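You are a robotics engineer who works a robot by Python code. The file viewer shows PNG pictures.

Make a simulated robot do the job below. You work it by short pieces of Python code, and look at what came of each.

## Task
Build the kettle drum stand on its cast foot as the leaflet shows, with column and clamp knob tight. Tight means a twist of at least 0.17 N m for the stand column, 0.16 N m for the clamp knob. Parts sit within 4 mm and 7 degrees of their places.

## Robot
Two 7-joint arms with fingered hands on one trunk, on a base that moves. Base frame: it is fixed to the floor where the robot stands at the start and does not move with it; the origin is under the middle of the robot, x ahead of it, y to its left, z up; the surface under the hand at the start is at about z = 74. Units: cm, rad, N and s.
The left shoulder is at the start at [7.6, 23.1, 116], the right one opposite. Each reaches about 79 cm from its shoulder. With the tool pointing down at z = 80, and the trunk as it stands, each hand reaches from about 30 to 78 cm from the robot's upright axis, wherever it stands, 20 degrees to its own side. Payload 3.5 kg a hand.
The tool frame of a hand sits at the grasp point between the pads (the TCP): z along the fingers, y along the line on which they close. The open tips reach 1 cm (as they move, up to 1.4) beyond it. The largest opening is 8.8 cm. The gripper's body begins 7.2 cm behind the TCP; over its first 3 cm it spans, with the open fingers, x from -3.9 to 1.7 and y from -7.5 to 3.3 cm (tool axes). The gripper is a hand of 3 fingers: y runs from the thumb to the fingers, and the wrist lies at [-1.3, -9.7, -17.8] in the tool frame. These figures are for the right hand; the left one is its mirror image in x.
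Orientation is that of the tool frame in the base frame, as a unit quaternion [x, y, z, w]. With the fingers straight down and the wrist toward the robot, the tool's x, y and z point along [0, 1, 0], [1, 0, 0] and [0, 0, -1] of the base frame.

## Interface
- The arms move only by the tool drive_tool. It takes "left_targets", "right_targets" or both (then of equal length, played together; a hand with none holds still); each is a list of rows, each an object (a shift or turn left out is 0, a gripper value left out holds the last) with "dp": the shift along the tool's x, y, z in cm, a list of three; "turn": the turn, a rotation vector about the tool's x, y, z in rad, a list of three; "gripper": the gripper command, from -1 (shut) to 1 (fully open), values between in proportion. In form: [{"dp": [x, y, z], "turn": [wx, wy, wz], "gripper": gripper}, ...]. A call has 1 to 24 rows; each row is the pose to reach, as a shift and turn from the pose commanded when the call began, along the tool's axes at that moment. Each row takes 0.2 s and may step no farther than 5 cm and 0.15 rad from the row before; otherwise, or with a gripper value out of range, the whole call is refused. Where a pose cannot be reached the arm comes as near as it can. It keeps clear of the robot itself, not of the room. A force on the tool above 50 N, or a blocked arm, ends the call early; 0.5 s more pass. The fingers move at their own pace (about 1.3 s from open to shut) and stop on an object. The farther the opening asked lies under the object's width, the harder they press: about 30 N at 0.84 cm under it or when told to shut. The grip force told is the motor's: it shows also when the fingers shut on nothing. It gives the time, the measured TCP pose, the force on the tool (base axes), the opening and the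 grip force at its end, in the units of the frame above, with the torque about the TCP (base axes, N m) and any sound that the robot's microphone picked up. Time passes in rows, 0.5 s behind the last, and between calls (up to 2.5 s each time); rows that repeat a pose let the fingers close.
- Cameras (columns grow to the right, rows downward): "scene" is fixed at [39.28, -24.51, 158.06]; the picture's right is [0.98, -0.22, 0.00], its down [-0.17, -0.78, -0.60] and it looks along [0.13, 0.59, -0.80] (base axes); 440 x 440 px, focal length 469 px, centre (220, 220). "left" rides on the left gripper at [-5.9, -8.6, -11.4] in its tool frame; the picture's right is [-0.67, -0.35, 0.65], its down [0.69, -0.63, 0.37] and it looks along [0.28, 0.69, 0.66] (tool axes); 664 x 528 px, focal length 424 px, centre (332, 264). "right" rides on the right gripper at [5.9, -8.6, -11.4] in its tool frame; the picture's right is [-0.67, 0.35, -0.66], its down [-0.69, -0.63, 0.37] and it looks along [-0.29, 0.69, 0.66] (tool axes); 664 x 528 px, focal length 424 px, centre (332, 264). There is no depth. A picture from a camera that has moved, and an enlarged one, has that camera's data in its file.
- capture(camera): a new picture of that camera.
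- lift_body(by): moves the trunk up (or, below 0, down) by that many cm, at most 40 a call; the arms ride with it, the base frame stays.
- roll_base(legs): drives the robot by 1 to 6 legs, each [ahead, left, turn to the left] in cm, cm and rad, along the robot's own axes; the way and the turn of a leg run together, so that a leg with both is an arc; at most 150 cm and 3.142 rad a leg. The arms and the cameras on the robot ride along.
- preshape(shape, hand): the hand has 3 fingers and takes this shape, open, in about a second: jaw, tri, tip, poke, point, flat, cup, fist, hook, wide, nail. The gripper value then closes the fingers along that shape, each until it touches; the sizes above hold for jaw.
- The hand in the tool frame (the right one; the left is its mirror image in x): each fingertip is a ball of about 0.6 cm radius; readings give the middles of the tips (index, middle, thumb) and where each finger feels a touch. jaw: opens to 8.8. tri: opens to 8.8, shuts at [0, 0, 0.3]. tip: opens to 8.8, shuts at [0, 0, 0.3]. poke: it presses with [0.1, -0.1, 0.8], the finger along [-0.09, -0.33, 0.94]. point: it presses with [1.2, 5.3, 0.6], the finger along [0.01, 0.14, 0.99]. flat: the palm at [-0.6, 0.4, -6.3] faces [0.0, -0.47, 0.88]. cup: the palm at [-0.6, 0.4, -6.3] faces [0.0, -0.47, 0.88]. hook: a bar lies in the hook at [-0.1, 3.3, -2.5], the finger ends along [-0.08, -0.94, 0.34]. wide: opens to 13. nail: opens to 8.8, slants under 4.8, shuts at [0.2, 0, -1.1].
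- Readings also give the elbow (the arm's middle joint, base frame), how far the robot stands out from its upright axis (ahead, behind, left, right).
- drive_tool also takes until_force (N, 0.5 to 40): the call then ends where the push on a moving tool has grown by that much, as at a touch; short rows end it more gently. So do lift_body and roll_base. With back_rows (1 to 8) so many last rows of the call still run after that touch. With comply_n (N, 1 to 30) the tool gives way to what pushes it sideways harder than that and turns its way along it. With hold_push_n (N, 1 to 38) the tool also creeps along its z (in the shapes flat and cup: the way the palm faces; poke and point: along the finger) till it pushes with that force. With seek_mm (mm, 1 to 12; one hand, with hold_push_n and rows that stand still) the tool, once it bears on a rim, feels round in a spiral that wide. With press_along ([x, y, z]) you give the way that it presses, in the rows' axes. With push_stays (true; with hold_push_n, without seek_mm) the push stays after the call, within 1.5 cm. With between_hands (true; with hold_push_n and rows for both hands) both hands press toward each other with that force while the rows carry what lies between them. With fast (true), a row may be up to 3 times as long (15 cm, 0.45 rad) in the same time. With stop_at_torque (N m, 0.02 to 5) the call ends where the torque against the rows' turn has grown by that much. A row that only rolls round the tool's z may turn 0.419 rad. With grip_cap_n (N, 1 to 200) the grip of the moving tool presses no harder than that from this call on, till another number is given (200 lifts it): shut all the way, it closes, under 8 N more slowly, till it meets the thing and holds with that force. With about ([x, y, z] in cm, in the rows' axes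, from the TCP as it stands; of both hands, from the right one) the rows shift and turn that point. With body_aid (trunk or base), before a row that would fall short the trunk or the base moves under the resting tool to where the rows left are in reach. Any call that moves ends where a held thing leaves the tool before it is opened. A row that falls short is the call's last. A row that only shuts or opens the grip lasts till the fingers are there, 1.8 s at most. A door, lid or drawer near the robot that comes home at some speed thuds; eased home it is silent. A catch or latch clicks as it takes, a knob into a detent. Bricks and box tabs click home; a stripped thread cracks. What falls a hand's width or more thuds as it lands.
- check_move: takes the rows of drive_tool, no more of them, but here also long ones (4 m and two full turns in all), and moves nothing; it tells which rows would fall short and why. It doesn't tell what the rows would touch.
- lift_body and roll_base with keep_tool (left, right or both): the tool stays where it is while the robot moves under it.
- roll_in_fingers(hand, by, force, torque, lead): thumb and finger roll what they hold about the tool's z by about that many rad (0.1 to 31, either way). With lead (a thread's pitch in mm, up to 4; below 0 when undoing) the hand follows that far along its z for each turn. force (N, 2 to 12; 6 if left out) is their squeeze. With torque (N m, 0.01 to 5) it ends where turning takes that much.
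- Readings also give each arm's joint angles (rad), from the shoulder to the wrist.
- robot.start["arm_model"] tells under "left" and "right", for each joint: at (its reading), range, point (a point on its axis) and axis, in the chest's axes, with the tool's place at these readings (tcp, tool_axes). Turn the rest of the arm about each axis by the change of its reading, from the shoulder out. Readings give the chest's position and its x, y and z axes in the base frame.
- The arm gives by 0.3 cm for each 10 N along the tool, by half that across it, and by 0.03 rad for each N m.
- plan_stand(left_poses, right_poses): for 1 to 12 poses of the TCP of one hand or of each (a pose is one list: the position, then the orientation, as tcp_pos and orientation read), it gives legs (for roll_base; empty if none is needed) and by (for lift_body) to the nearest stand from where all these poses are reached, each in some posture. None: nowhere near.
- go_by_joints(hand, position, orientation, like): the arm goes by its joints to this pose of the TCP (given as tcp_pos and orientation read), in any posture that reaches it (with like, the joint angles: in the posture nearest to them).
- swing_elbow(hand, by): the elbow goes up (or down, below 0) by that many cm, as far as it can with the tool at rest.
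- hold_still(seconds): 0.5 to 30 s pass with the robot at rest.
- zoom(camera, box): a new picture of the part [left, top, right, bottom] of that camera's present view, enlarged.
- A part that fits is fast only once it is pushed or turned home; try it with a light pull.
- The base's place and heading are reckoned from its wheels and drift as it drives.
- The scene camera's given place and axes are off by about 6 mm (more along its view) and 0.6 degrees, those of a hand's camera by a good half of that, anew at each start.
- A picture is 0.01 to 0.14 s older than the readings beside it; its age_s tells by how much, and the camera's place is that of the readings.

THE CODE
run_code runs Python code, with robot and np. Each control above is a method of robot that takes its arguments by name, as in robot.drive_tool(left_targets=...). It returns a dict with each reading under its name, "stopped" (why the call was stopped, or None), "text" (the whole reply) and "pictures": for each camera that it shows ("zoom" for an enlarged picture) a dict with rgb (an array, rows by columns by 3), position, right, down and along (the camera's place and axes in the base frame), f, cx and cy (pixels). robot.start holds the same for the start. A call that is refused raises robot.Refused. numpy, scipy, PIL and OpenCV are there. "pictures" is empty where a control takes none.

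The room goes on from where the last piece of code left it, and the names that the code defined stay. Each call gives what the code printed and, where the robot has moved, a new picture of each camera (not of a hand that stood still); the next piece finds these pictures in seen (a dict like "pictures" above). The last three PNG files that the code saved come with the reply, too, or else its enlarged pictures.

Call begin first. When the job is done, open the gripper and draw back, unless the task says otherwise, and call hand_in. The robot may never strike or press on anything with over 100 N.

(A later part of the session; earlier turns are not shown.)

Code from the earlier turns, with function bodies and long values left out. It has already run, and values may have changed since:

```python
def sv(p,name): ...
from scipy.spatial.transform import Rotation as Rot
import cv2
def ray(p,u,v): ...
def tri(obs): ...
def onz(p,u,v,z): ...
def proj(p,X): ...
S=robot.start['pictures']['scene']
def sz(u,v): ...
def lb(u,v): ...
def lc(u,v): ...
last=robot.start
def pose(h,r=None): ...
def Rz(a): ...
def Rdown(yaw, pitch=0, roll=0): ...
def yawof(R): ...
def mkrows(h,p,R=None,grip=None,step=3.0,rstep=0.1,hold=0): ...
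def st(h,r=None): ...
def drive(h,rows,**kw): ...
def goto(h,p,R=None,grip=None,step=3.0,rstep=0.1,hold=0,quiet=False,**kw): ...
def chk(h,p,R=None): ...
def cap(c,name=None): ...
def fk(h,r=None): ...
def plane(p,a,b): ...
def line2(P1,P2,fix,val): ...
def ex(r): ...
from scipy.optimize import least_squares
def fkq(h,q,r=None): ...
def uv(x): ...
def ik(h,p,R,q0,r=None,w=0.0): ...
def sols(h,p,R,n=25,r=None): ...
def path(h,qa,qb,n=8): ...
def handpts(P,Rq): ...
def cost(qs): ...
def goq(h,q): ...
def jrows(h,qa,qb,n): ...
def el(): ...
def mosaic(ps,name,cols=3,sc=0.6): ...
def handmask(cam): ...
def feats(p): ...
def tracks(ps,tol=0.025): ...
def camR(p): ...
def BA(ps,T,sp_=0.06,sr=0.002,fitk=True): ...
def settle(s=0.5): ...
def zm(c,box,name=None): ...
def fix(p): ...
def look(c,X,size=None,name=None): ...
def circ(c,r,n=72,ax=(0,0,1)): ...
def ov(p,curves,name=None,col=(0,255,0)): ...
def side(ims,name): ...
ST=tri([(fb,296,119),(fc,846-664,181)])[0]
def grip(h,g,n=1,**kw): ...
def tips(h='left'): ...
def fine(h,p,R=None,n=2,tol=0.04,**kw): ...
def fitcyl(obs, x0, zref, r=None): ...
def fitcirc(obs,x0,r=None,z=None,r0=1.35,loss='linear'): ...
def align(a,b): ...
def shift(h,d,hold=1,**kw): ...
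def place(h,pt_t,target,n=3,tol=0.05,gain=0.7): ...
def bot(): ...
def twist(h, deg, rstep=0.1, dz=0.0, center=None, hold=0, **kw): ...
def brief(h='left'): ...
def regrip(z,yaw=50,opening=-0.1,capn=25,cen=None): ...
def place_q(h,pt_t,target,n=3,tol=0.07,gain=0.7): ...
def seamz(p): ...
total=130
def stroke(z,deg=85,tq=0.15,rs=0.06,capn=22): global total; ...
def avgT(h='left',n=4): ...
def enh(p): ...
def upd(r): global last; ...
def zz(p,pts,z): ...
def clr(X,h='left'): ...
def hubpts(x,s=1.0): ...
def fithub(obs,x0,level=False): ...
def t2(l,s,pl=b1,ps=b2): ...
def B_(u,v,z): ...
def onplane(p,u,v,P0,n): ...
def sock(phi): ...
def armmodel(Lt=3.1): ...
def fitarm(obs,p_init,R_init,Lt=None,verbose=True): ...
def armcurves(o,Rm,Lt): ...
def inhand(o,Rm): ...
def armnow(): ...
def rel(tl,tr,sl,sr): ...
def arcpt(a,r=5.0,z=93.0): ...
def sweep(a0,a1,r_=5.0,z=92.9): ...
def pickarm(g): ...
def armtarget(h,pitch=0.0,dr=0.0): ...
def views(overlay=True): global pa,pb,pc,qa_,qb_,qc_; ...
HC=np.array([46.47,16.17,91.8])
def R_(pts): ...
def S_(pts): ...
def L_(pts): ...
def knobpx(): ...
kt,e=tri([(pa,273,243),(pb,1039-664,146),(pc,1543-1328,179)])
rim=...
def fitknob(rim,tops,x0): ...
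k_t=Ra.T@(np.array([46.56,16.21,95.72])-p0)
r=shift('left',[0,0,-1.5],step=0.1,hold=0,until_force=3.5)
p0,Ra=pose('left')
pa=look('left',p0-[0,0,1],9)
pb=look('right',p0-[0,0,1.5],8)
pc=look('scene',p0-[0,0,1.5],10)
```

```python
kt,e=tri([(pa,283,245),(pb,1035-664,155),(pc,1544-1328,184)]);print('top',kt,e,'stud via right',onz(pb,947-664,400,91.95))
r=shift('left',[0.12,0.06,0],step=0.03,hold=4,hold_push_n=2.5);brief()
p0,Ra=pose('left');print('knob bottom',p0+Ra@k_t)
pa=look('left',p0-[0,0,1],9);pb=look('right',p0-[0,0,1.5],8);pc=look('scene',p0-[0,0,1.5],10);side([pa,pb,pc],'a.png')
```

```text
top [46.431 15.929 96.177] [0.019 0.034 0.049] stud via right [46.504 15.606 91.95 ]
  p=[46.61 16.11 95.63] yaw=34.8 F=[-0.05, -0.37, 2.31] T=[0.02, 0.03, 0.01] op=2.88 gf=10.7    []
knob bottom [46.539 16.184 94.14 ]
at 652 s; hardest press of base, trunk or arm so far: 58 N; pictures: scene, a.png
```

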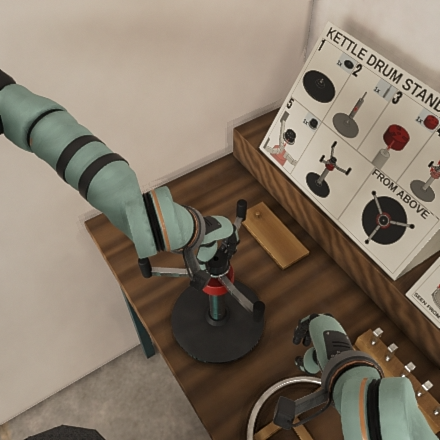

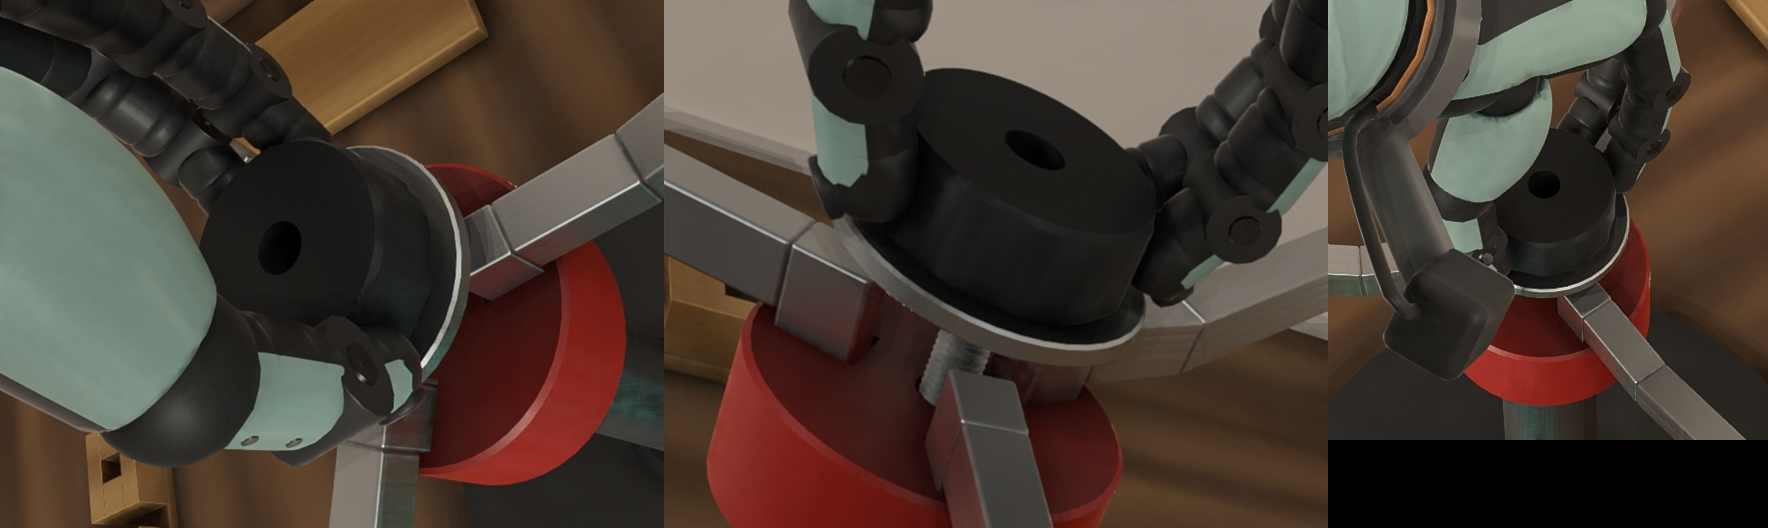

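```python
tops=[(pa,280,248),(pb,1034-664,150),(pc,1543-1328,185)]
print('top',tri(tops))
rim=[(pa,385,150),(pa,430,185),(pa,455,240),(pa,456,290),(pa,432,352),(pb,848-664,222),(pb,890-664,262),(pb,960-664,307),(pb,1040-664,338),(pb,1095-664,347),(pb,1138-664,333),(pc,1520-1328,289),(pc,1560-1328,292),(pc,1603-1328,270),(pc,1628-1328,222)]
xk=fitknob(rim,tops,np.array([46.5,16.1,94.5]))
hubrim=[(pa,568,310),(pa,553,380),(pa,515,437),(pa,455,470),(pa,470,166),(pb,744-664,330),(pb,770-664,390),(pb,830-664,448),(pb,900-664,489),(pb,1060-664,500),(pb,1110-664,470),(pb,1120-664,440),(pc,1650-1328,270),(pc,1620-1328,340),(pc,1555-1328,361)]
print('hub',fitcirc(hubrim,np.array([46.5,16.1,91.65]),r0=2.9))
cv=[circ([46.5,16.13,z],0.4,n=40) for z in (91.8,92.6)]+[circ([46.5,16.13,91.68],2.9),circ([46.5,16.13,96.18],0.43,n=40),circ([46.5,16.13,94.55],2.3)]
side([ov(pa,cv),ov(pb,cv),ov(pc,cv)],'a.png')
```

```text
top (array([46.518, 15.987, 96.119]), array([0.019, 0.048, 0.044]))
flange c, slope, r, h [46.381 16.046 94.609  0.084 -0.009  2.382  1.483] 0.041
hub (array([46.456, 16.005, 91.782,  2.871]), np.float64(0.069))
at 652 s; hardest press of base, trunk or arm so far: 58 N; pictures: a.png
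```

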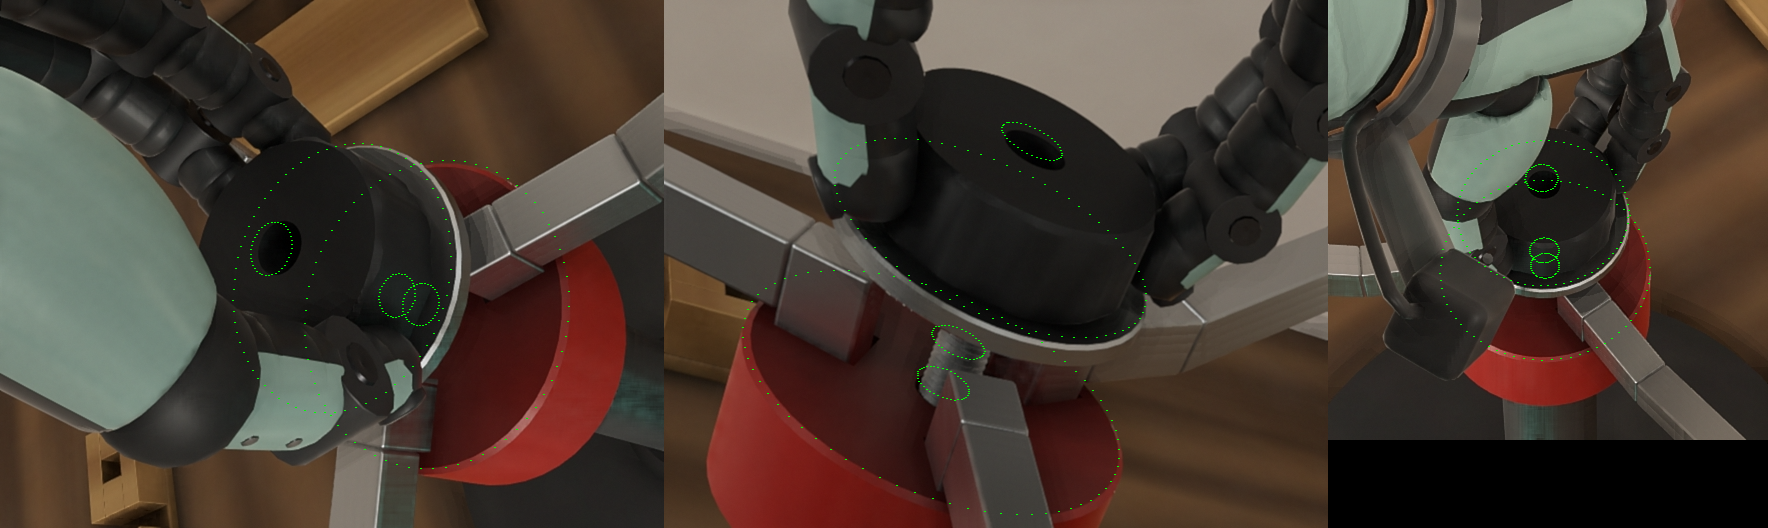

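```python
def kb_(): 
    p0,Ra=pose('left');return p0+Ra@k_t
shift('left',[0,0,0.4],step=0.2);print(kb_())
r=shift('left',[0,0,-1.0],step=0.08,hold=0,until_force=3);brief();print(kb_())
if kb_()[2]>94.0:
    r=twist('left',45,rstep=0.05,center=[46.5,16.12],hold_push_n=3,stop_at_torque=0.15);brief();print(kb_())
p0=pose('left')[0]
pa=look('left',p0-[0,0,1],9);pb=look('right',p0-[0,0,1.5],8);pc=look('scene',p0-[0,0,1.5],10);side([pa,pb,pc],'a.png')
```

```text
[46.55 16.04 94.52]
  p=[46.55 16.08 95.7 ] yaw=34.8 F=[-0.1, 0.8, 0.7] T=[-0.04, -0.01, 0.03] op=2.97 gf=11.2 stopped in row 8 (left hand): the force on the tool changed by as much as was asked; the commanded pose now lies on the row's line, as far along as the tool got   []
[46.48 16.15 94.21]
  p=[46.64 16.21 94.92] yaw=-10.1 F=[3.0, 1.1, -0.9] T=[-0.01, -0.09, 0.05] op=2.9 gf=10.9    []
[46.648 16.318 93.431]
at 658 s; hardest press of base, trunk or arm so far: 58 N; pictures: scene, left, a.png
```

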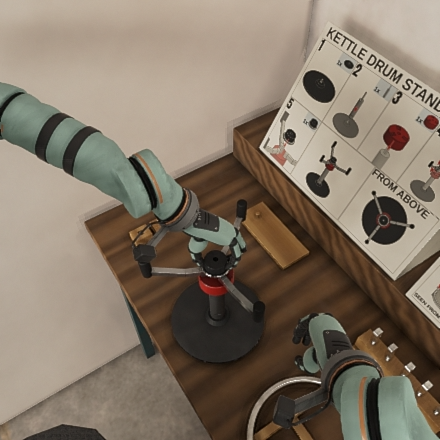

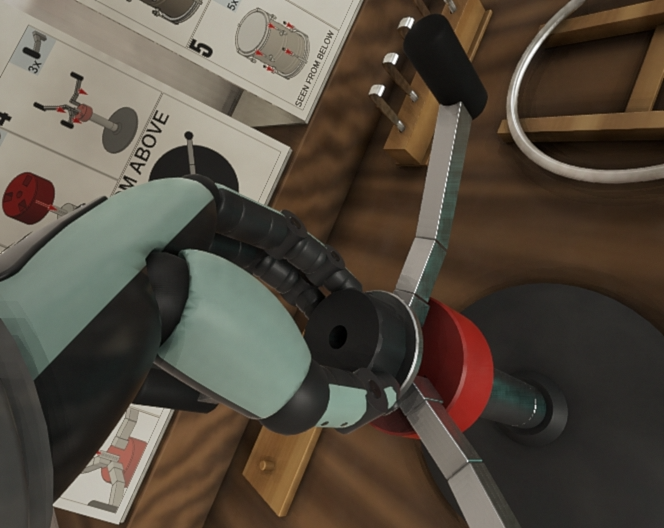

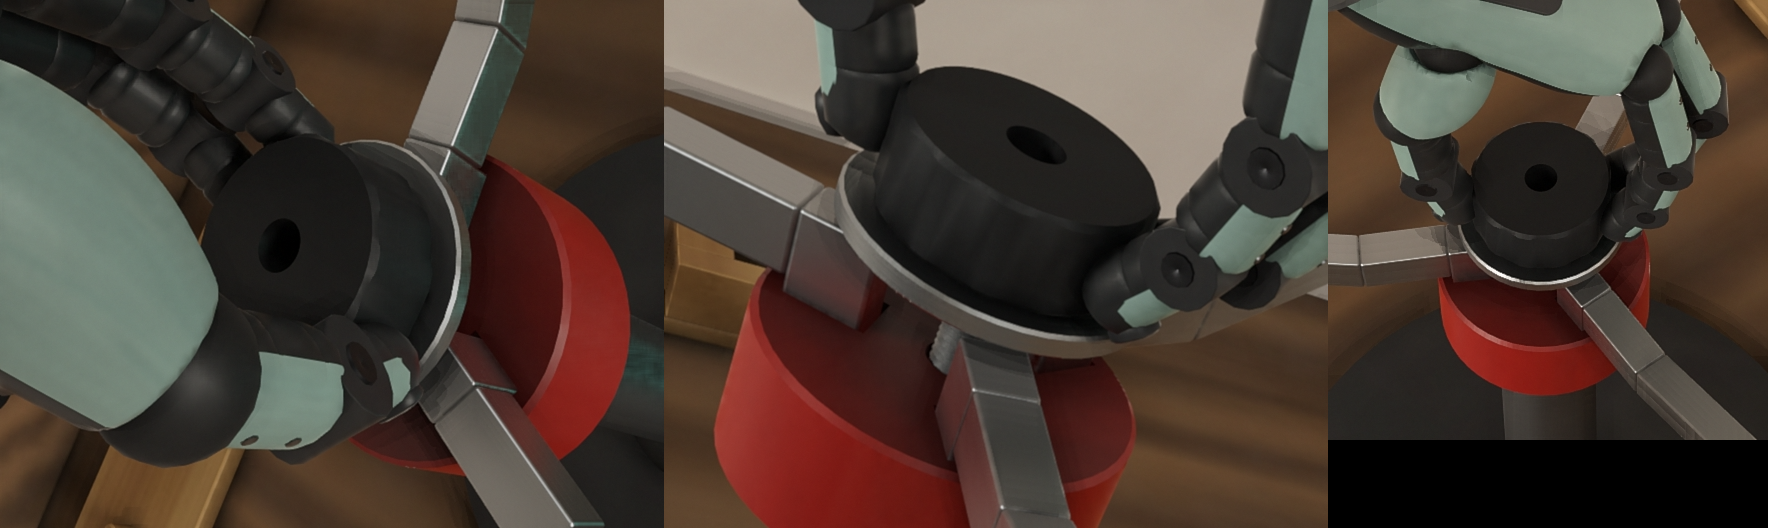

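```python
st('left')
shift('left',[0.08,0.03,0],hold=2);brief()
r=twist('left',20,rstep=0.05,hold_push_n=3,stop_at_torque=0.12,comply_n=2);brief();st('left');print(kb_())
CEN=np.array([46.52,16.18])
def knobz():
    pb=look('right',[46.5,16.1,94],8);pc=look('scene',[46.5,16.1,94],10);out=[]
    for p in (pb,pc):
        im=cv2.GaussianBlur(np.asarray(p['rgb']).astype(float).mean(2),(0,0),2)
        u=proj(p,[46.5,16.1,95.2]).astype(int);w=45 if p is pb else 25
        sub=im[u[1]-w:u[1]+w,u[0]-w-10:u[0]+w+10];m=sub<(sub.min()+np.median(sub))/2
        nl,lab,stt,cen=cv2.connectedComponentsWithStats(m.astype('uint8'));k=1+np.argmax(stt[1:,4])
        out.append((p,cen[k][0]+u[0]-w-10+.5,cen[k][1]+u[1]-w+.5))
    x,e=tri(out);print('  knob top',x,e);return pb,pc
knobz()
def kstroke(z,y0=45,deg=75,tq=0.10,rs=0.07,capn=14):
    global total
    r=regrip(z,yaw=y0,opening=0.2,capn=capn)
    if r['stopped']: brief();return r
    ya=yawof(pose('left')[1])
    r=twist('left',deg,rstep=max(rs,np.radians(deg)/23.9),center=CEN,hold_push_n=2.5,stop_at_torque=tq,comply_n=2);brief()
    total+=ya-yawof(pose('left')[1]);return r
total=0
for i in range(2):
    r=kstroke(95.05)
    if r['stopped']: break
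st('left');tips()
pb,pc=knobz();pa=look('left',[46.5,16.1,94],9);side([pa,pb,pc],'a.png')
```

```text
left t=658.0 p=[46.64 16.21 94.92] yaw=-10.1 z=[-0.004  0.007 -1.   ] F=[3.0, 1.1, -0.9] T=[-0.01, -0.09, 0.05] open=2.9 gf=10.9 elbow=[13.49, 33.27, 120.8] q=[1.124, 1.518, -1.206, 2.251, 1.307, -0.901, 0.937] stopped=None
  p=[46.69 16.24 94.93] yaw=-10.1 F=[-0.34, 0.99, -0.37] T=[-0.03, -0.06, 0.0] op=2.9 gf=11.2    []
  p=[46.68 16.21 94.87] yaw=-30.2 F=[0.4, -1.1, 2.5] T=[-0.03, -0.03, 0.04] op=2.91 gf=10.9    []
left t=660.5 p=[46.68 16.21 94.87] yaw=-30.2 z=[-0.003  0.01  -1.   ] F=[0.4, -1.1, 2.5] T=[-0.03, -0.03, 0.04] open=2.91 gf=10.9 elbow=[13.5, 33.24, 120.76] q=[1.136, 1.52, -1.218, 2.131, 1.703, -0.768, 0.213] stopped=None
[46.721 16.311 93.381]
  knob top [46.538 16.304 95.41 ] [0.038 0.038]
  p=[46.65 16.19 94.88] yaw=-29.9 F=[-2.7, -0.9, 1.4] T=[-0.01, 0.01, 0.05] op=2.9 gf=13.9    []
  p=[46.47 16.06 94.87] yaw=-30.2 F=[-1.7, 1.7, 2.0] T=[0.01, 0.01, 0.07] op=3.04 gf=13.3    []
left t=684.8 p=[46.47 16.06 94.87] yaw=-30.2 z=[ 0.003 -0.001 -1.   ] F=[-1.7, 1.7, 2.0] T=[0.01, 0.01, 0.07] open=3.04 gf=13.3 elbow=[12.94, 33.34, 120.07] q=[1.065, 1.518, -1.14, 2.133, 1.709, -0.784, 0.209] stopped=None
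  tips [[-0.7, 2.01, 0.23], [0.67, 2.06, 0.36], [-0.05, -2.29, 0.16]] open 3.04 gf 13.3 [('left_touch', [[-0.65, 1.56, 0.23], [0.63, 1.66, 0.27], [0.11, -1.91, 0.22]])]
  knob top [46.535 16.272 95.384] [0.03 0.03]
at 685 s; hardest press of base, trunk or arm so far: 58 N; pictures: scene, left, a.png
```

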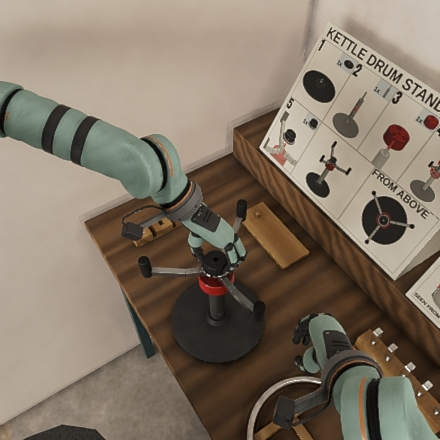

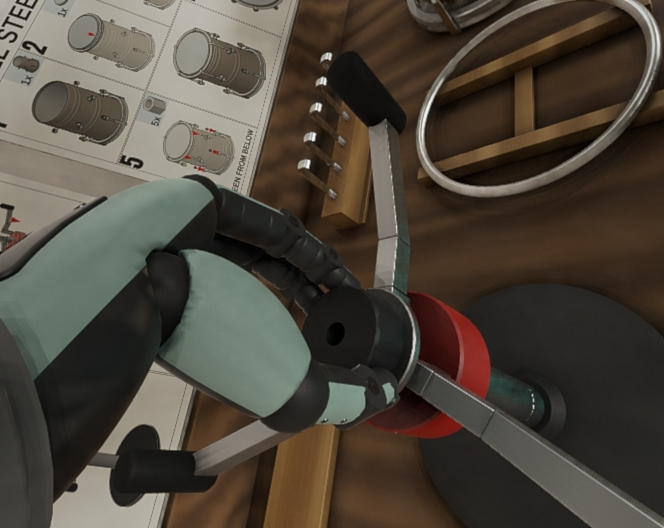

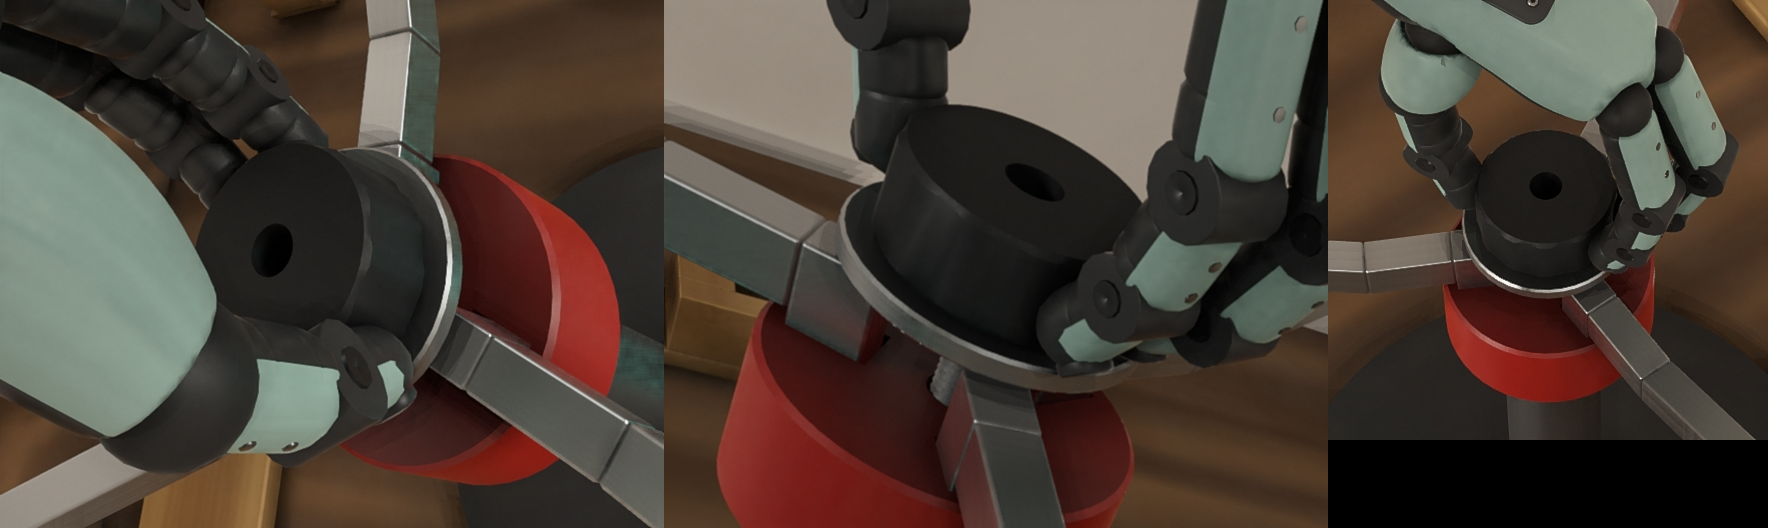

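```python
CEN=np.array([46.53,16.2])
for i in range(7):
    r=kstroke(95.0-0.025*i,tq=0.11)
    if r['stopped'] or 'leant' in r['text']: break
print('total',total)
pb,pc=knobz();pa=look('left',[46.5,16.1,94],9);side([pa,pb,pc],'a.png')
```

```text
p=[46.42 16.22 94.82] yaw=-30.0 F=[-2.7, -1.6, 2.8] T=[0.01, 0.04, 0.06] op=2.86 gf=13.5    []
  p=[46.44 16.12 94.87] yaw=-30.0 F=[2.2, -0.8, 1.0] T=[-0.03, -0.04, 0.03] op=3.0 gf=14.5    []
  p=[46.57 16.2  95.02] yaw=-30.1 F=[-2.0, 0.1, 3.0] T=[0.02, -0.03, 0.05] op=2.76 gf=14.3    []
  p=[46.58 16.12 94.86] yaw=-29.9 F=[-2.2, -0.5, 2.5] T=[-0.02, 0.04, 0.04] op=2.94 gf=13.5    []
  p=[46.38 16.22 94.85] yaw=-30.3 F=[0.8, -0.9, 2.1] T=[0.0, 0.03, 0.02] op=2.97 gf=13.9    []
  p=[46.45 16.02 94.77] yaw=-30.2 F=[-2.1, 0.2, 0.6] T=[0.0, 0.02, 0.02] op=2.94 gf=14.0    []
  p=[46.64 16.26 94.77] yaw=-30.2 F=[-0.8, -0.5, 2.1] T=[0.03, 0.01, 0.08] op=2.76 gf=13.9    []
total 674.2911139969153
  knob top [46.546 16.287 95.187] [0.038 0.038]
at 767 s; hardest press of base, trunk or arm so far: 58 N; pictures: scene, a.png
```

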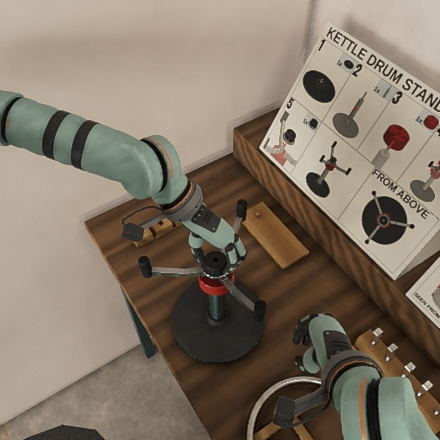

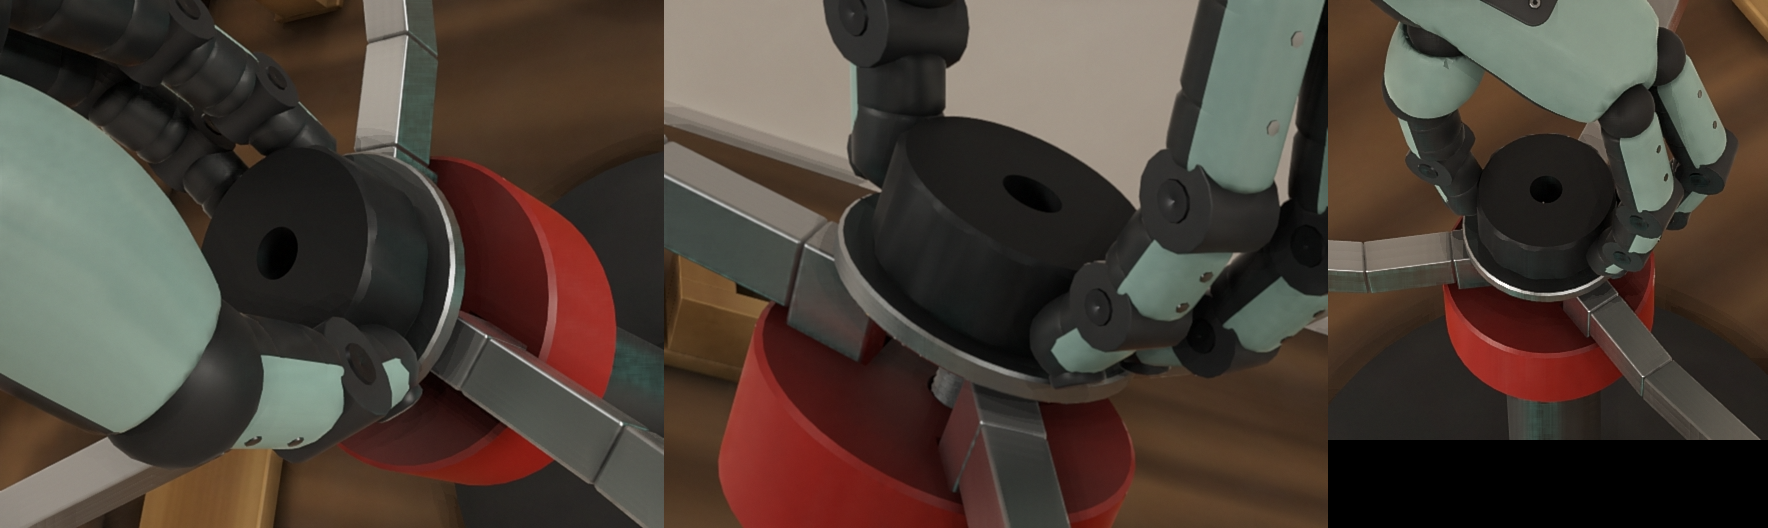

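```python
for i in range(8):
    r=kstroke(94.8-0.025*i,tq=0.11,rs=0.06)
    if r['stopped'] or 'leant' in r['text'] or last['left_torque'][2]>0.11: break
    if i>=4: knobz()
print('total',total)
pb,pc=knobz();pa=look('left',[46.5,16.1,94],9);side([pa,pb,pc],'a.png')
```

```text
p=[46.56 16.02 94.68] yaw=-30.3 F=[-1.4, -0.4, 3.5] T=[0.03, -0.02, 0.03] op=2.82 gf=14.5    []
  p=[46.53 15.97 94.66] yaw=-30.1 F=[0.3, -0.6, 2.9] T=[0.03, -0.01, 0.06] op=2.87 gf=14.0    []
  p=[46.52 16.17 94.66] yaw=-29.9 F=[-1.7, -1.4, 1.3] T=[-0.01, 0.01, 0.08] op=2.95 gf=14.3    []
  p=[46.48 16.01 94.67] yaw=-30.3 F=[-1.8, -1.3, 2.5] T=[0.0, 0.02, 0.06] op=2.94 gf=13.8    []
  p=[46.55 16.16 94.65] yaw=-29.7 F=[0.4, -1.2, 1.5] T=[0.04, -0.01, 0.05] op=3.0 gf=14.0    []
  knob top [46.516 16.284 95.082] [0.017 0.017]
  p=[46.47 16.05 94.45] yaw=-29.8 F=[-3.4, -0.6, 1.4] T=[-0.03, 0.04, 0.05] op=2.97 gf=14.2    []
  knob top [46.541 16.29  95.035] [0.035 0.035]
  p=[46.6  16.26 94.55] yaw=-30.3 F=[-1.5, -1.7, 2.1] T=[0.01, -0.02, 0.03] op=2.9 gf=14.2    []
  knob top [46.534 16.288 95.015] [0.021 0.021]
  p=[46.49 16.15 94.62] yaw=-30.0 F=[-2.2, -0.9, 2.9] T=[0.04, 0.0, 0.06] op=2.83 gf=13.8    []
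  knob top [46.547 16.314 94.966] [0.032 0.032]
total 1274.2144853566451
  knob top [46.548 16.314 94.966] [0.031 0.031]
at 870 s; hardest press of base, trunk or arm so far: 58 N; pictures: scene, a.png
```

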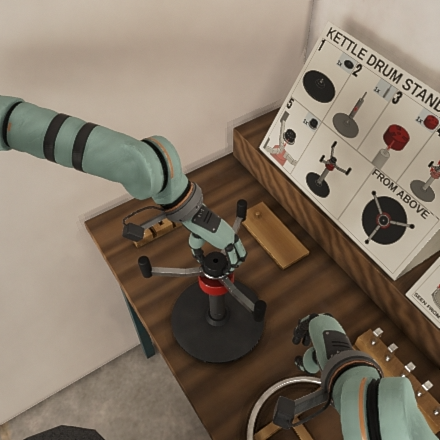

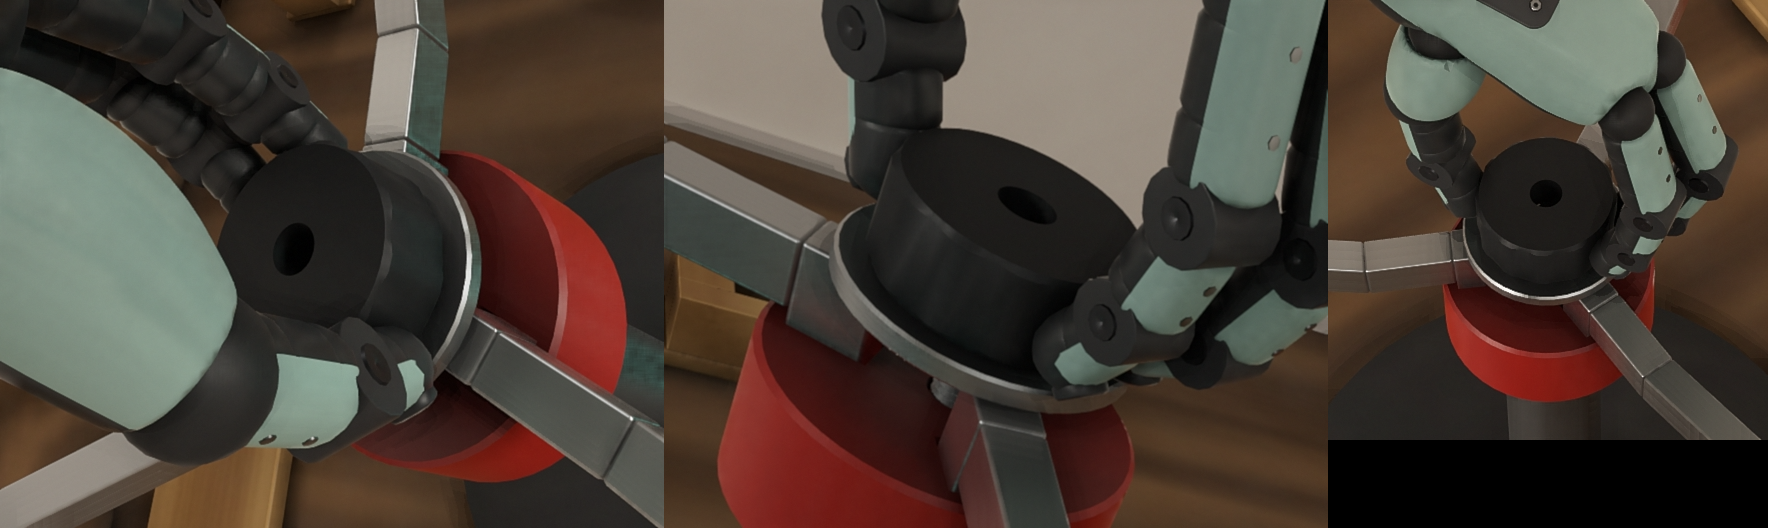

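```python
for i in range(5):
    r=kstroke(94.6,tq=0.10,rs=0.055,capn=16)
    knobz()
    if r['stopped'] or 'leant' in r['text'] or last['left_torque'][2]>0.11: break
print('total',total);print(avgT(n=3))
pb,pc=knobz();pa=look('left',[46.5,16.1,94],9);side([pa,pb,pc],'a.png')
```

```text
p=[46.55 16.17 94.49] yaw=-29.6 F=[-0.9, 0.0, 1.7] T=[0.02, -0.03, 0.05] op=2.83 gf=15.5    []
  knob top [46.536 16.285 94.975] [0.027 0.027]
  p=[46.5  16.11 94.48] yaw=-22.8 F=[1.3, -0.2, 0.4] T=[0.03, 0.02, 0.14] op=2.93 gf=15.5 stopped in row 23 (left hand): the torque grew by the amount asked; the commanded pose is now the measured one   []
  knob top [46.517 16.287 94.942] [0.025 0.025]
total 1416.7487950958812
(array([0.01 , 0.   , 0.123]), array([ 1.003, -0.563,  0.15 ]))
  knob top [46.523 16.304 94.928] [0.034 0.034]
at 899 s; hardest press of base, trunk or arm so far: 58 N; pictures: scene, left, a.png
```

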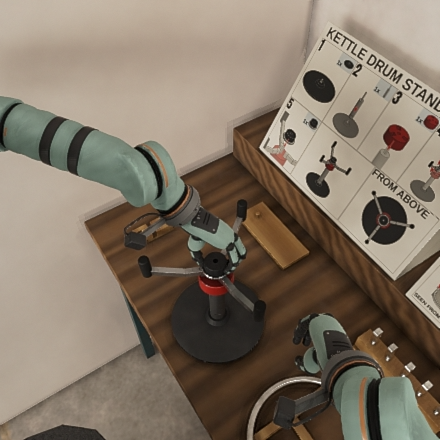

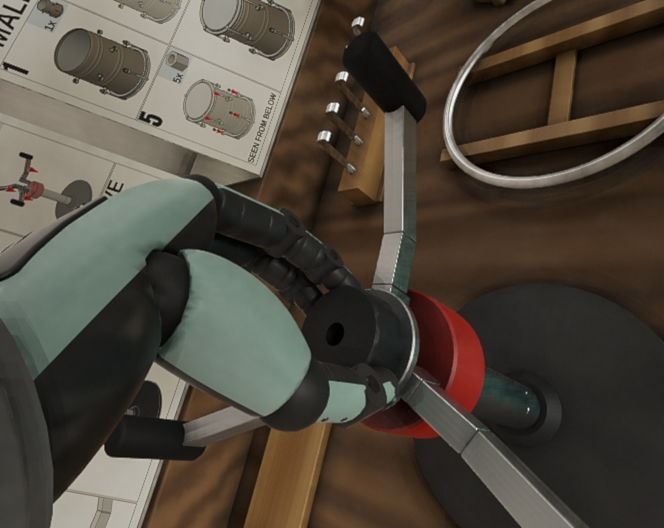

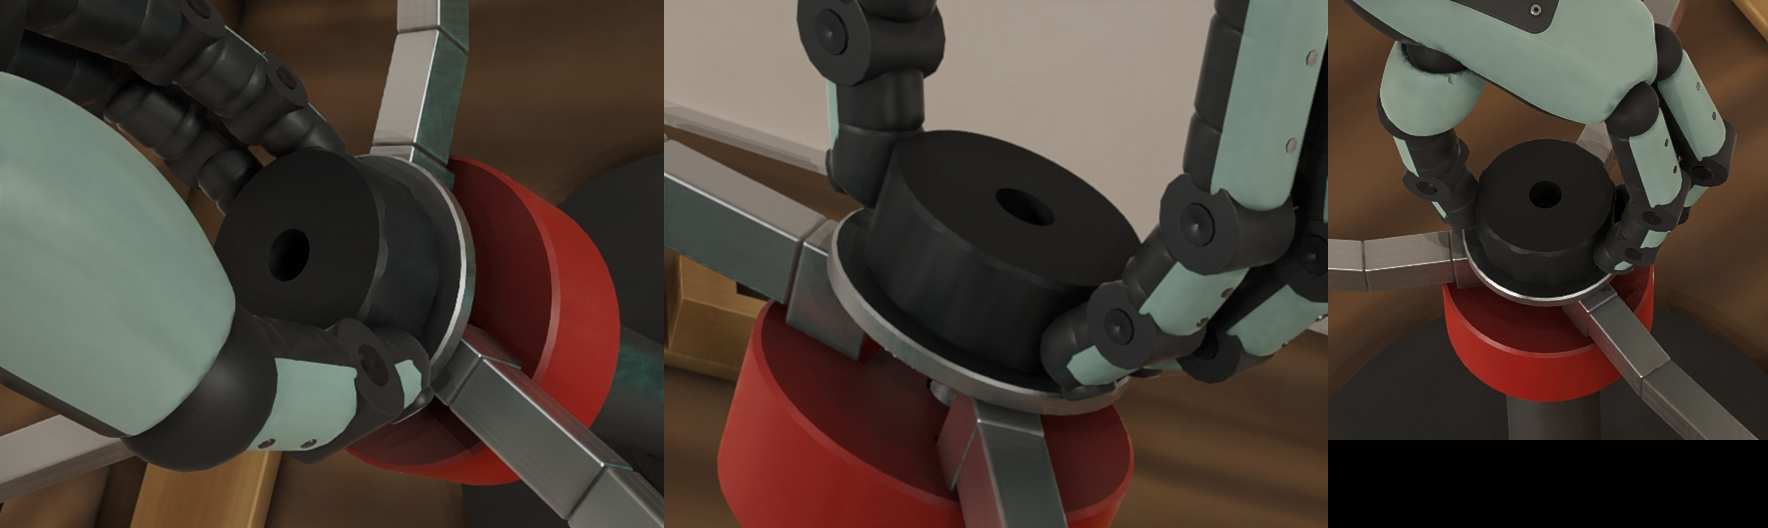

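```python
r=regrip(94.55,yaw=40,opening=0.2,capn=26);grip('left',-1,4);brief();tips()
print('zero',avgT(n=3))
for i in range(14):
    r=twist('left',2.5,rstep=0.015,center=CEN,stop_at_torque=0.12)
    t0=last['left_torque'][2];msg=last['stopped']
    Tq,F=avgT(n=3);print(i,'yaw %.1f'%yawof(pose('left')[1]),t0,Tq,F,msg)
    if Tq[2]>0.235: break
    if np.linalg.norm(F[:2])>3: shift('left',[0.025*F[0],0.025*F[1],0])
print(avgT(n=6));tips()
pb,pc=knobz();pa=look('left',[46.5,16.1,94],9);side([pa,pb,pc],'a.png')
```

```text
p=[46.58 16.16 94.44] yaw=39.9 F=[0.68, -1.32, -0.1] T=[0.01, 0.02, 0.0] op=2.44 gf=25.8    []
  tips [[-0.89, 1.83, 0.32], [0.9, 2.0, 0.32], [-0.09, -2.24, 0.24]] open 2.44 gf 25.8 [('left_touch', [[-0.81, 1.59, 0.23], [0.8, 1.71, 0.26], [0.04, -1.89, 0.21]])]
zero (array([-0.03, -0.01,  0.  ]), array([ 0.833, -1.543,  0.05 ]))
0 yaw 37.9 0.08 [-0.007 -0.027  0.12 ] [ 0.523 -2.213  0.013] None
1 yaw 35.6 0.18 [ 0.02  -0.023  0.187] [ 1.403 -1.133 -0.157] None
2 yaw 33.3 0.21 [-0.01 -0.02  0.2 ] [ 1.007 -1.55   0.03 ] None
3 yaw 30.5 0.2 [ 0.013 -0.03   0.23 ] [ 1.06  -1.66   0.227] None
4 yaw 28.0 0.26 [ 0.017 -0.013  0.257] [ 1.303 -1.333  0.043] None
(array([ 0.027, -0.027,  0.268]), array([ 1.312, -1.497,  0.023]))
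  tips [[-0.64, 1.81, 0.3], [0.78, 1.97, 0.39], [0.02, -2.24, 0.09]] open 2.41 gf 26.4 [('left_touch', [[-0.56, 1.56, 0.34], [0.74, 1.66, 0.31], [0.16, -1.86, 0.23]])]
  knob top [46.55  16.31  94.933] [0.047 0.047]
at 924 s; hardest press of base, trunk or arm so far: 58 N; pictures: scene, left, a.png
```

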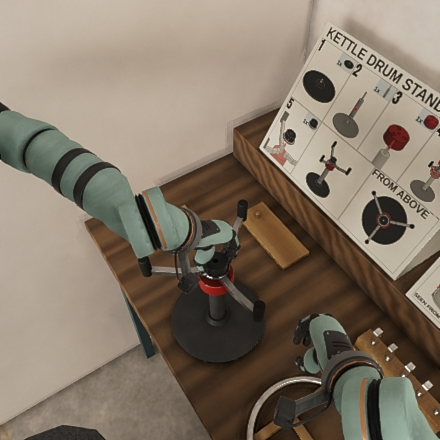

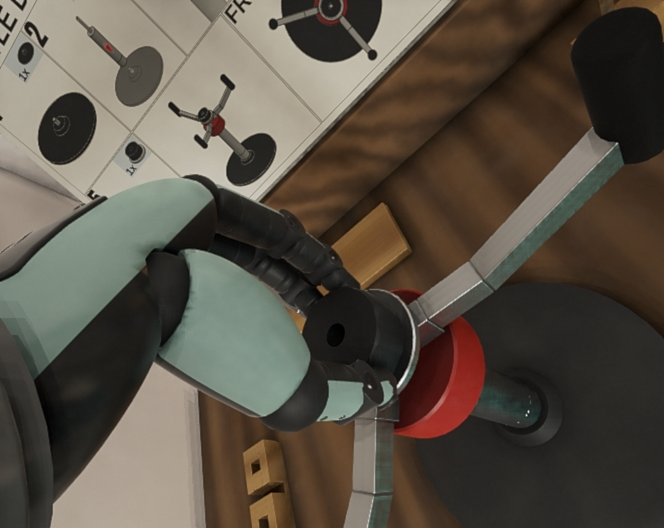

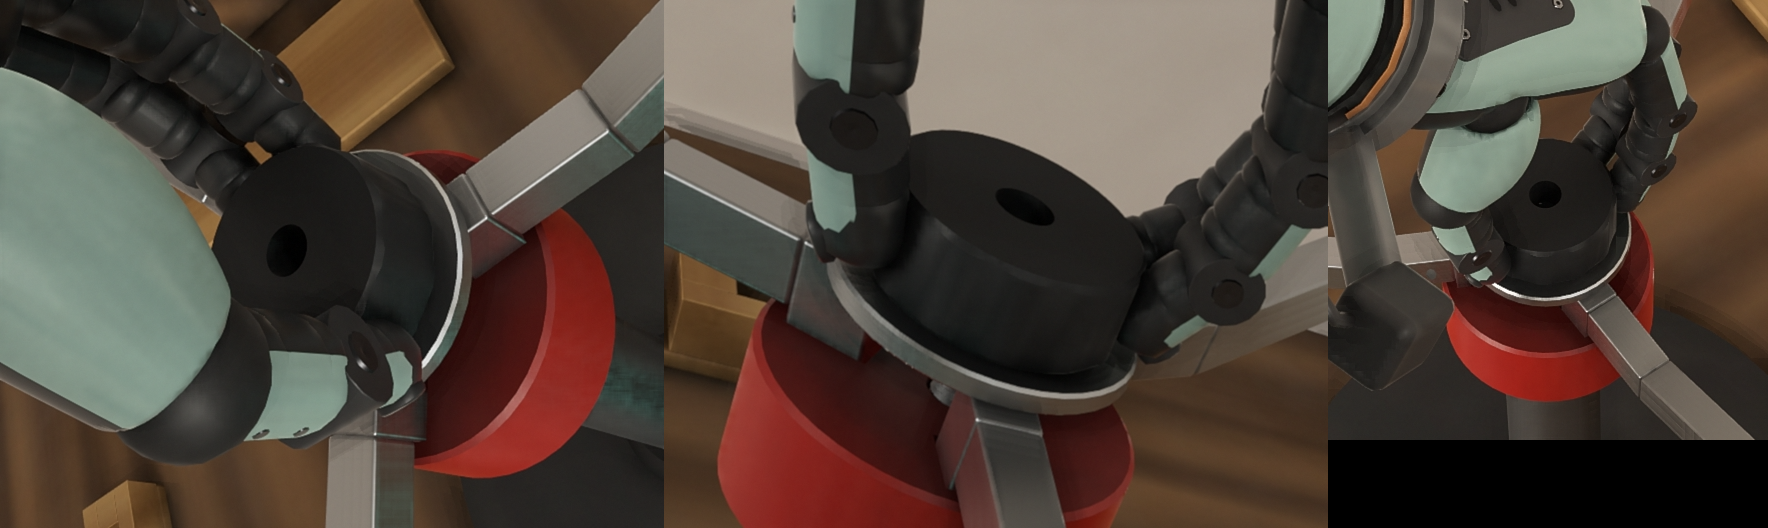

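```python
grip('left',0.25);brief()
r=shift('left',[0,0,9],step=0.9,until_force=4);brief()
r=goto('left',[46,19,108],Rdown(10,-5),step=1.5);el();settle()
pa=look('left',HC+[0,0,1.5],12);pb=look('right',HC+[0,0,1.5],11);pc=look('scene',HC+[0,0,1.5],13);side([pa,pb,pc],'a.png')
qa_=look('left',HC+[0,0,1],30);qb_=look('right',HC+[0,0,-4],32);qc_=look('scene',HC+[0,0,-2],30);side([qa_,qb_,qc_],'b.png')
```

```text
p=[46.57 16.26 94.72] yaw=27.6 F=[0.11, -0.3, -0.36] T=[0.0, 0.03, 0.01] op=5.72 gf=0.1    []
  p=[ 46.42  16.13 103.64] yaw=27.6 F=[-0.2, 0.1, -0.1] T=[0.0, -0.02, -0.04] op=5.69 gf=0.0    []
left t=930.8 p=[ 46.12  19.09 108.01] yaw=10.1 z=[-0.078 -0.015 -0.997] F=[0.3, -0.6, -1.0] T=[0.0, -0.03, -0.01] open=5.69 gf=0.0 elbow=[12.88, 32.71, 122.98] q=[1.124, 1.543, -0.712, 2.208, 1.852, -1.548, 1.29] stopped=None
  elbow uvz [-14.   -8.6 123. ]
at 931 s; hardest press of base, trunk or arm so far: 58 N; pictures: scene, left, a.png, b.png
```

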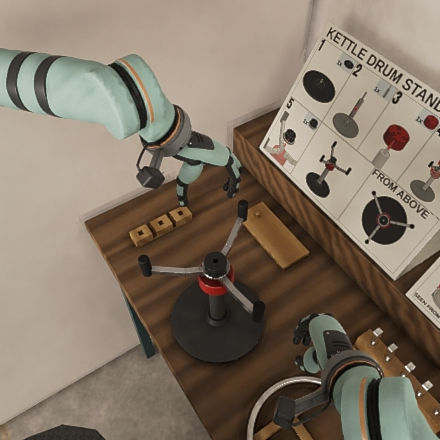

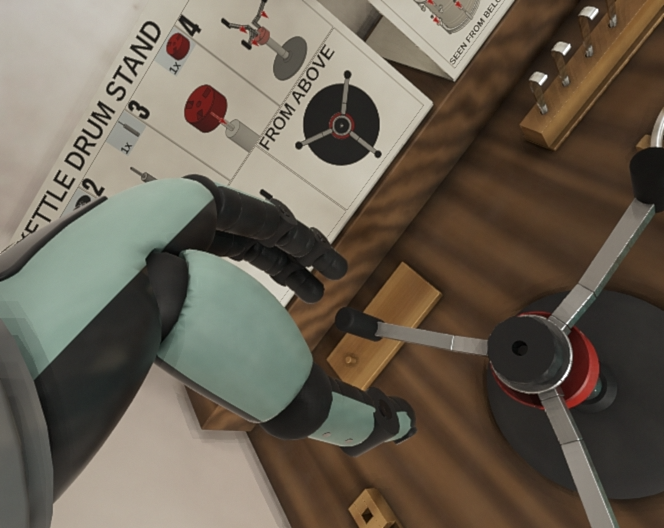

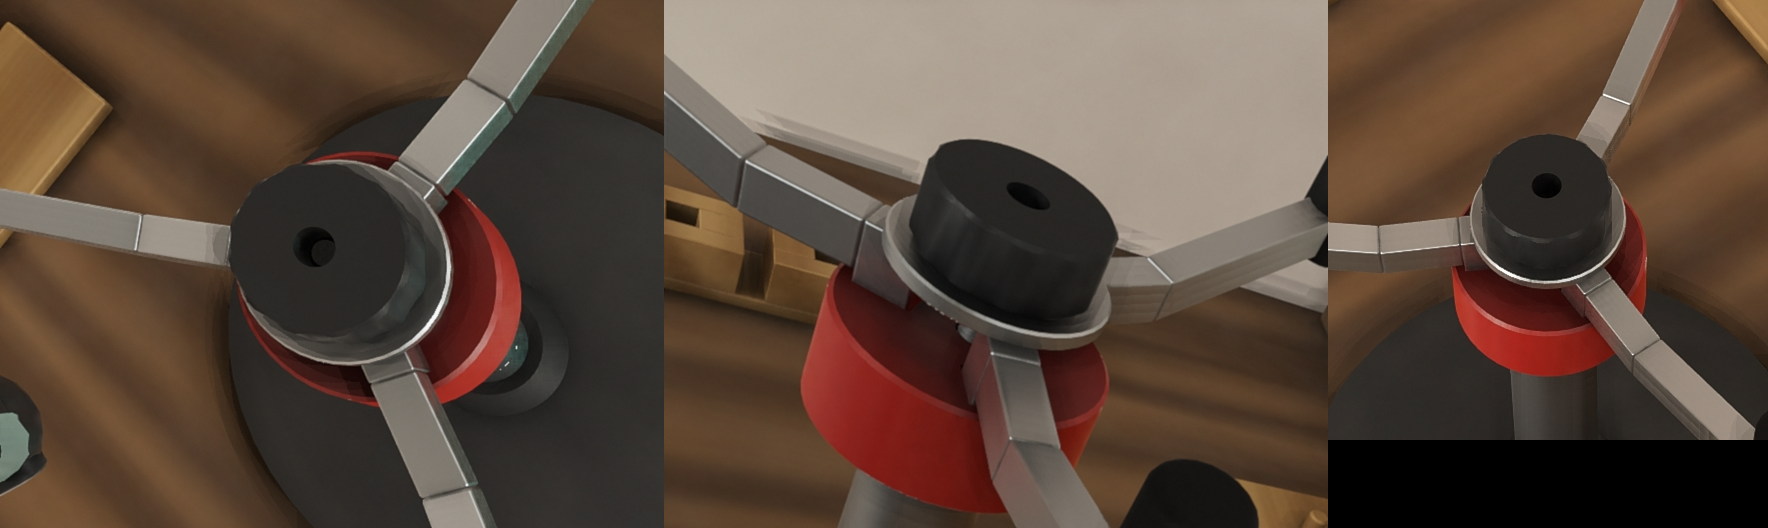

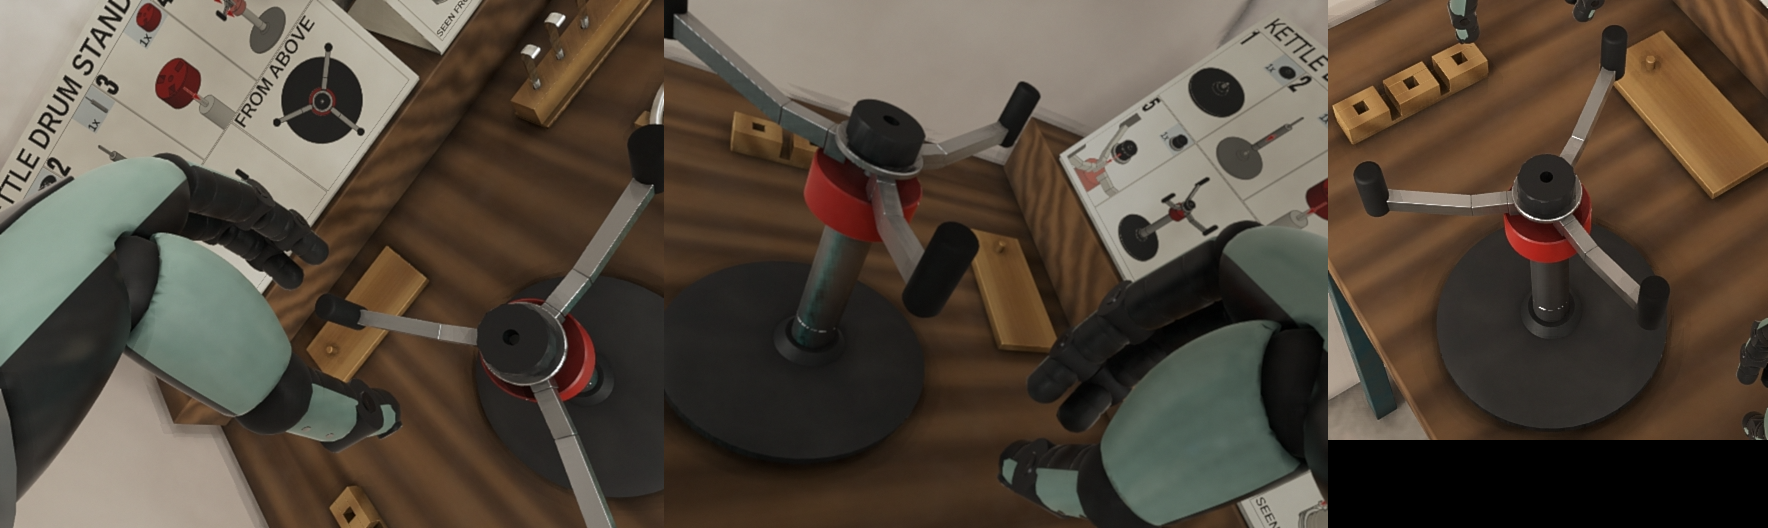

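```python
def Q(p,dx,pts): return [(k,p,u-dx,v) for k,u,v in pts]
ob1=Q(pa,0,[('s1n',370,382),('s1f',415,372),('s2tn',423,497),('s2tf',472,486)])+Q(pb,664,[('s1f',866,222),('s1n',884,205),('s2tf',746,160),('s2tn',766,145),('s2bf',737,204)])+Q(pc,1328,[('s1f',1461,244),('s1n',1459,218),('s2tf',1381,252),('s2tn',1379,226)])+Q(qc_,1328,[('etf',1387,202),('etn',1386,190)])+Q(qb_,664,[('etf',676,25)])
ob2=Q(pa,0,[('s2tn',142,215),('s2tf',137,250)])+Q(pb,664,[('s2tn',1173,283),('s2tf',1148,258),('s2bn',1157,318),('etn',1326,219),('etf',1309,198)])+Q(pc,1328,[('s2tf',1603,95),('s2tn',1630,104)])+Q(qa_,0,[('etn',363,311),('etf',361,326)])+Q(qc_,1328,[('etf',1602,68),('etn',1615,71)])
ob3=Q(pa,0,[('s1n',435,187),('s1f',397,159),('s2tn',508,99),('s2tf',468,77)])+Q(pb,664,[('s1n',993,353),('s1f',1040,363),('s2tn',1011,440),('s2tf',1060,448)])+Q(pc,1328,[('s1n',1587,296),('s1f',1612,280),('s2tn',1634,355),('s2tf',1660,338)])+Q(qa_,0,[('etn',652,185),('etf',634,175)])+Q(qb_,664,[('etn',920,262)])
AX=np.array([46.5,16.17,91.8])
for ob,a in ((ob1,172),(ob2,52),(ob3,-68)):
    o1,Rm1,_=fitarm(ob,AX+Rz(a)@[1.9,0,1.2],Rz(a),Lt=3.24,verbose=False)
    e=Rot.from_matrix(Rm1).as_euler('ZYX',degrees=True)
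    print('root r,t,z',Rz(-a)@(o1-AX),'yaw,sag,roll',e,'tilt %.1f'%np.degrees(np.arccos(Rm1[2,2])))
hubrim=[(pa,497,280),(pa,485,345),(pa,460,378),(pa,480,215),(pb,828-664,285),(pb,850-664,345),(pb,910-664,395),(pb,960-664,416),(pb,1075-664,425),(pb,1105-664,395),(pc,1453-1328,270),(pc,1490-1328,320),(pc,1550-1328,333),(pc,1645-1328,255)]
print('hub',fitcirc(hubrim,AX,r0=2.9))
print('knob top',tri([(pa,314,246),(pb,1028-664,196),(pc,1546-1328,186)]))
fb=look('right',ST+[0,0,1.5],8);print('seam',seamz(fb))
s=cap('scene');a=np.asarray(S['rgb']).astype(float);b=np.asarray(s['rgb']).astype(float)
side([a.astype('uint8'),b.astype('uint8'),fb],'a.png')
```

```text
root r,t,z [1.962 0.154 1.284] yaw,sag,roll [169.634   5.263  -3.345] tilt 6.2
root r,t,z [ 1.937 -0.034  1.271] yaw,sag,roll [52.247  3.573 -3.632] tilt 5.1
root r,t,z [ 2.123 -0.01   1.191] yaw,sag,roll [-68.109   0.393  -0.022] tilt 0.4
hub (array([46.502, 16.168, 91.473,  2.956]), np.float64(0.075))
knob top (array([46.517, 16.077, 95.106]), array([0.077, 0.086, 0.114]))
seam 78.8199999999999
at 931 s; hardest press of base, trunk or arm so far: 58 N; pictures: a.png
```

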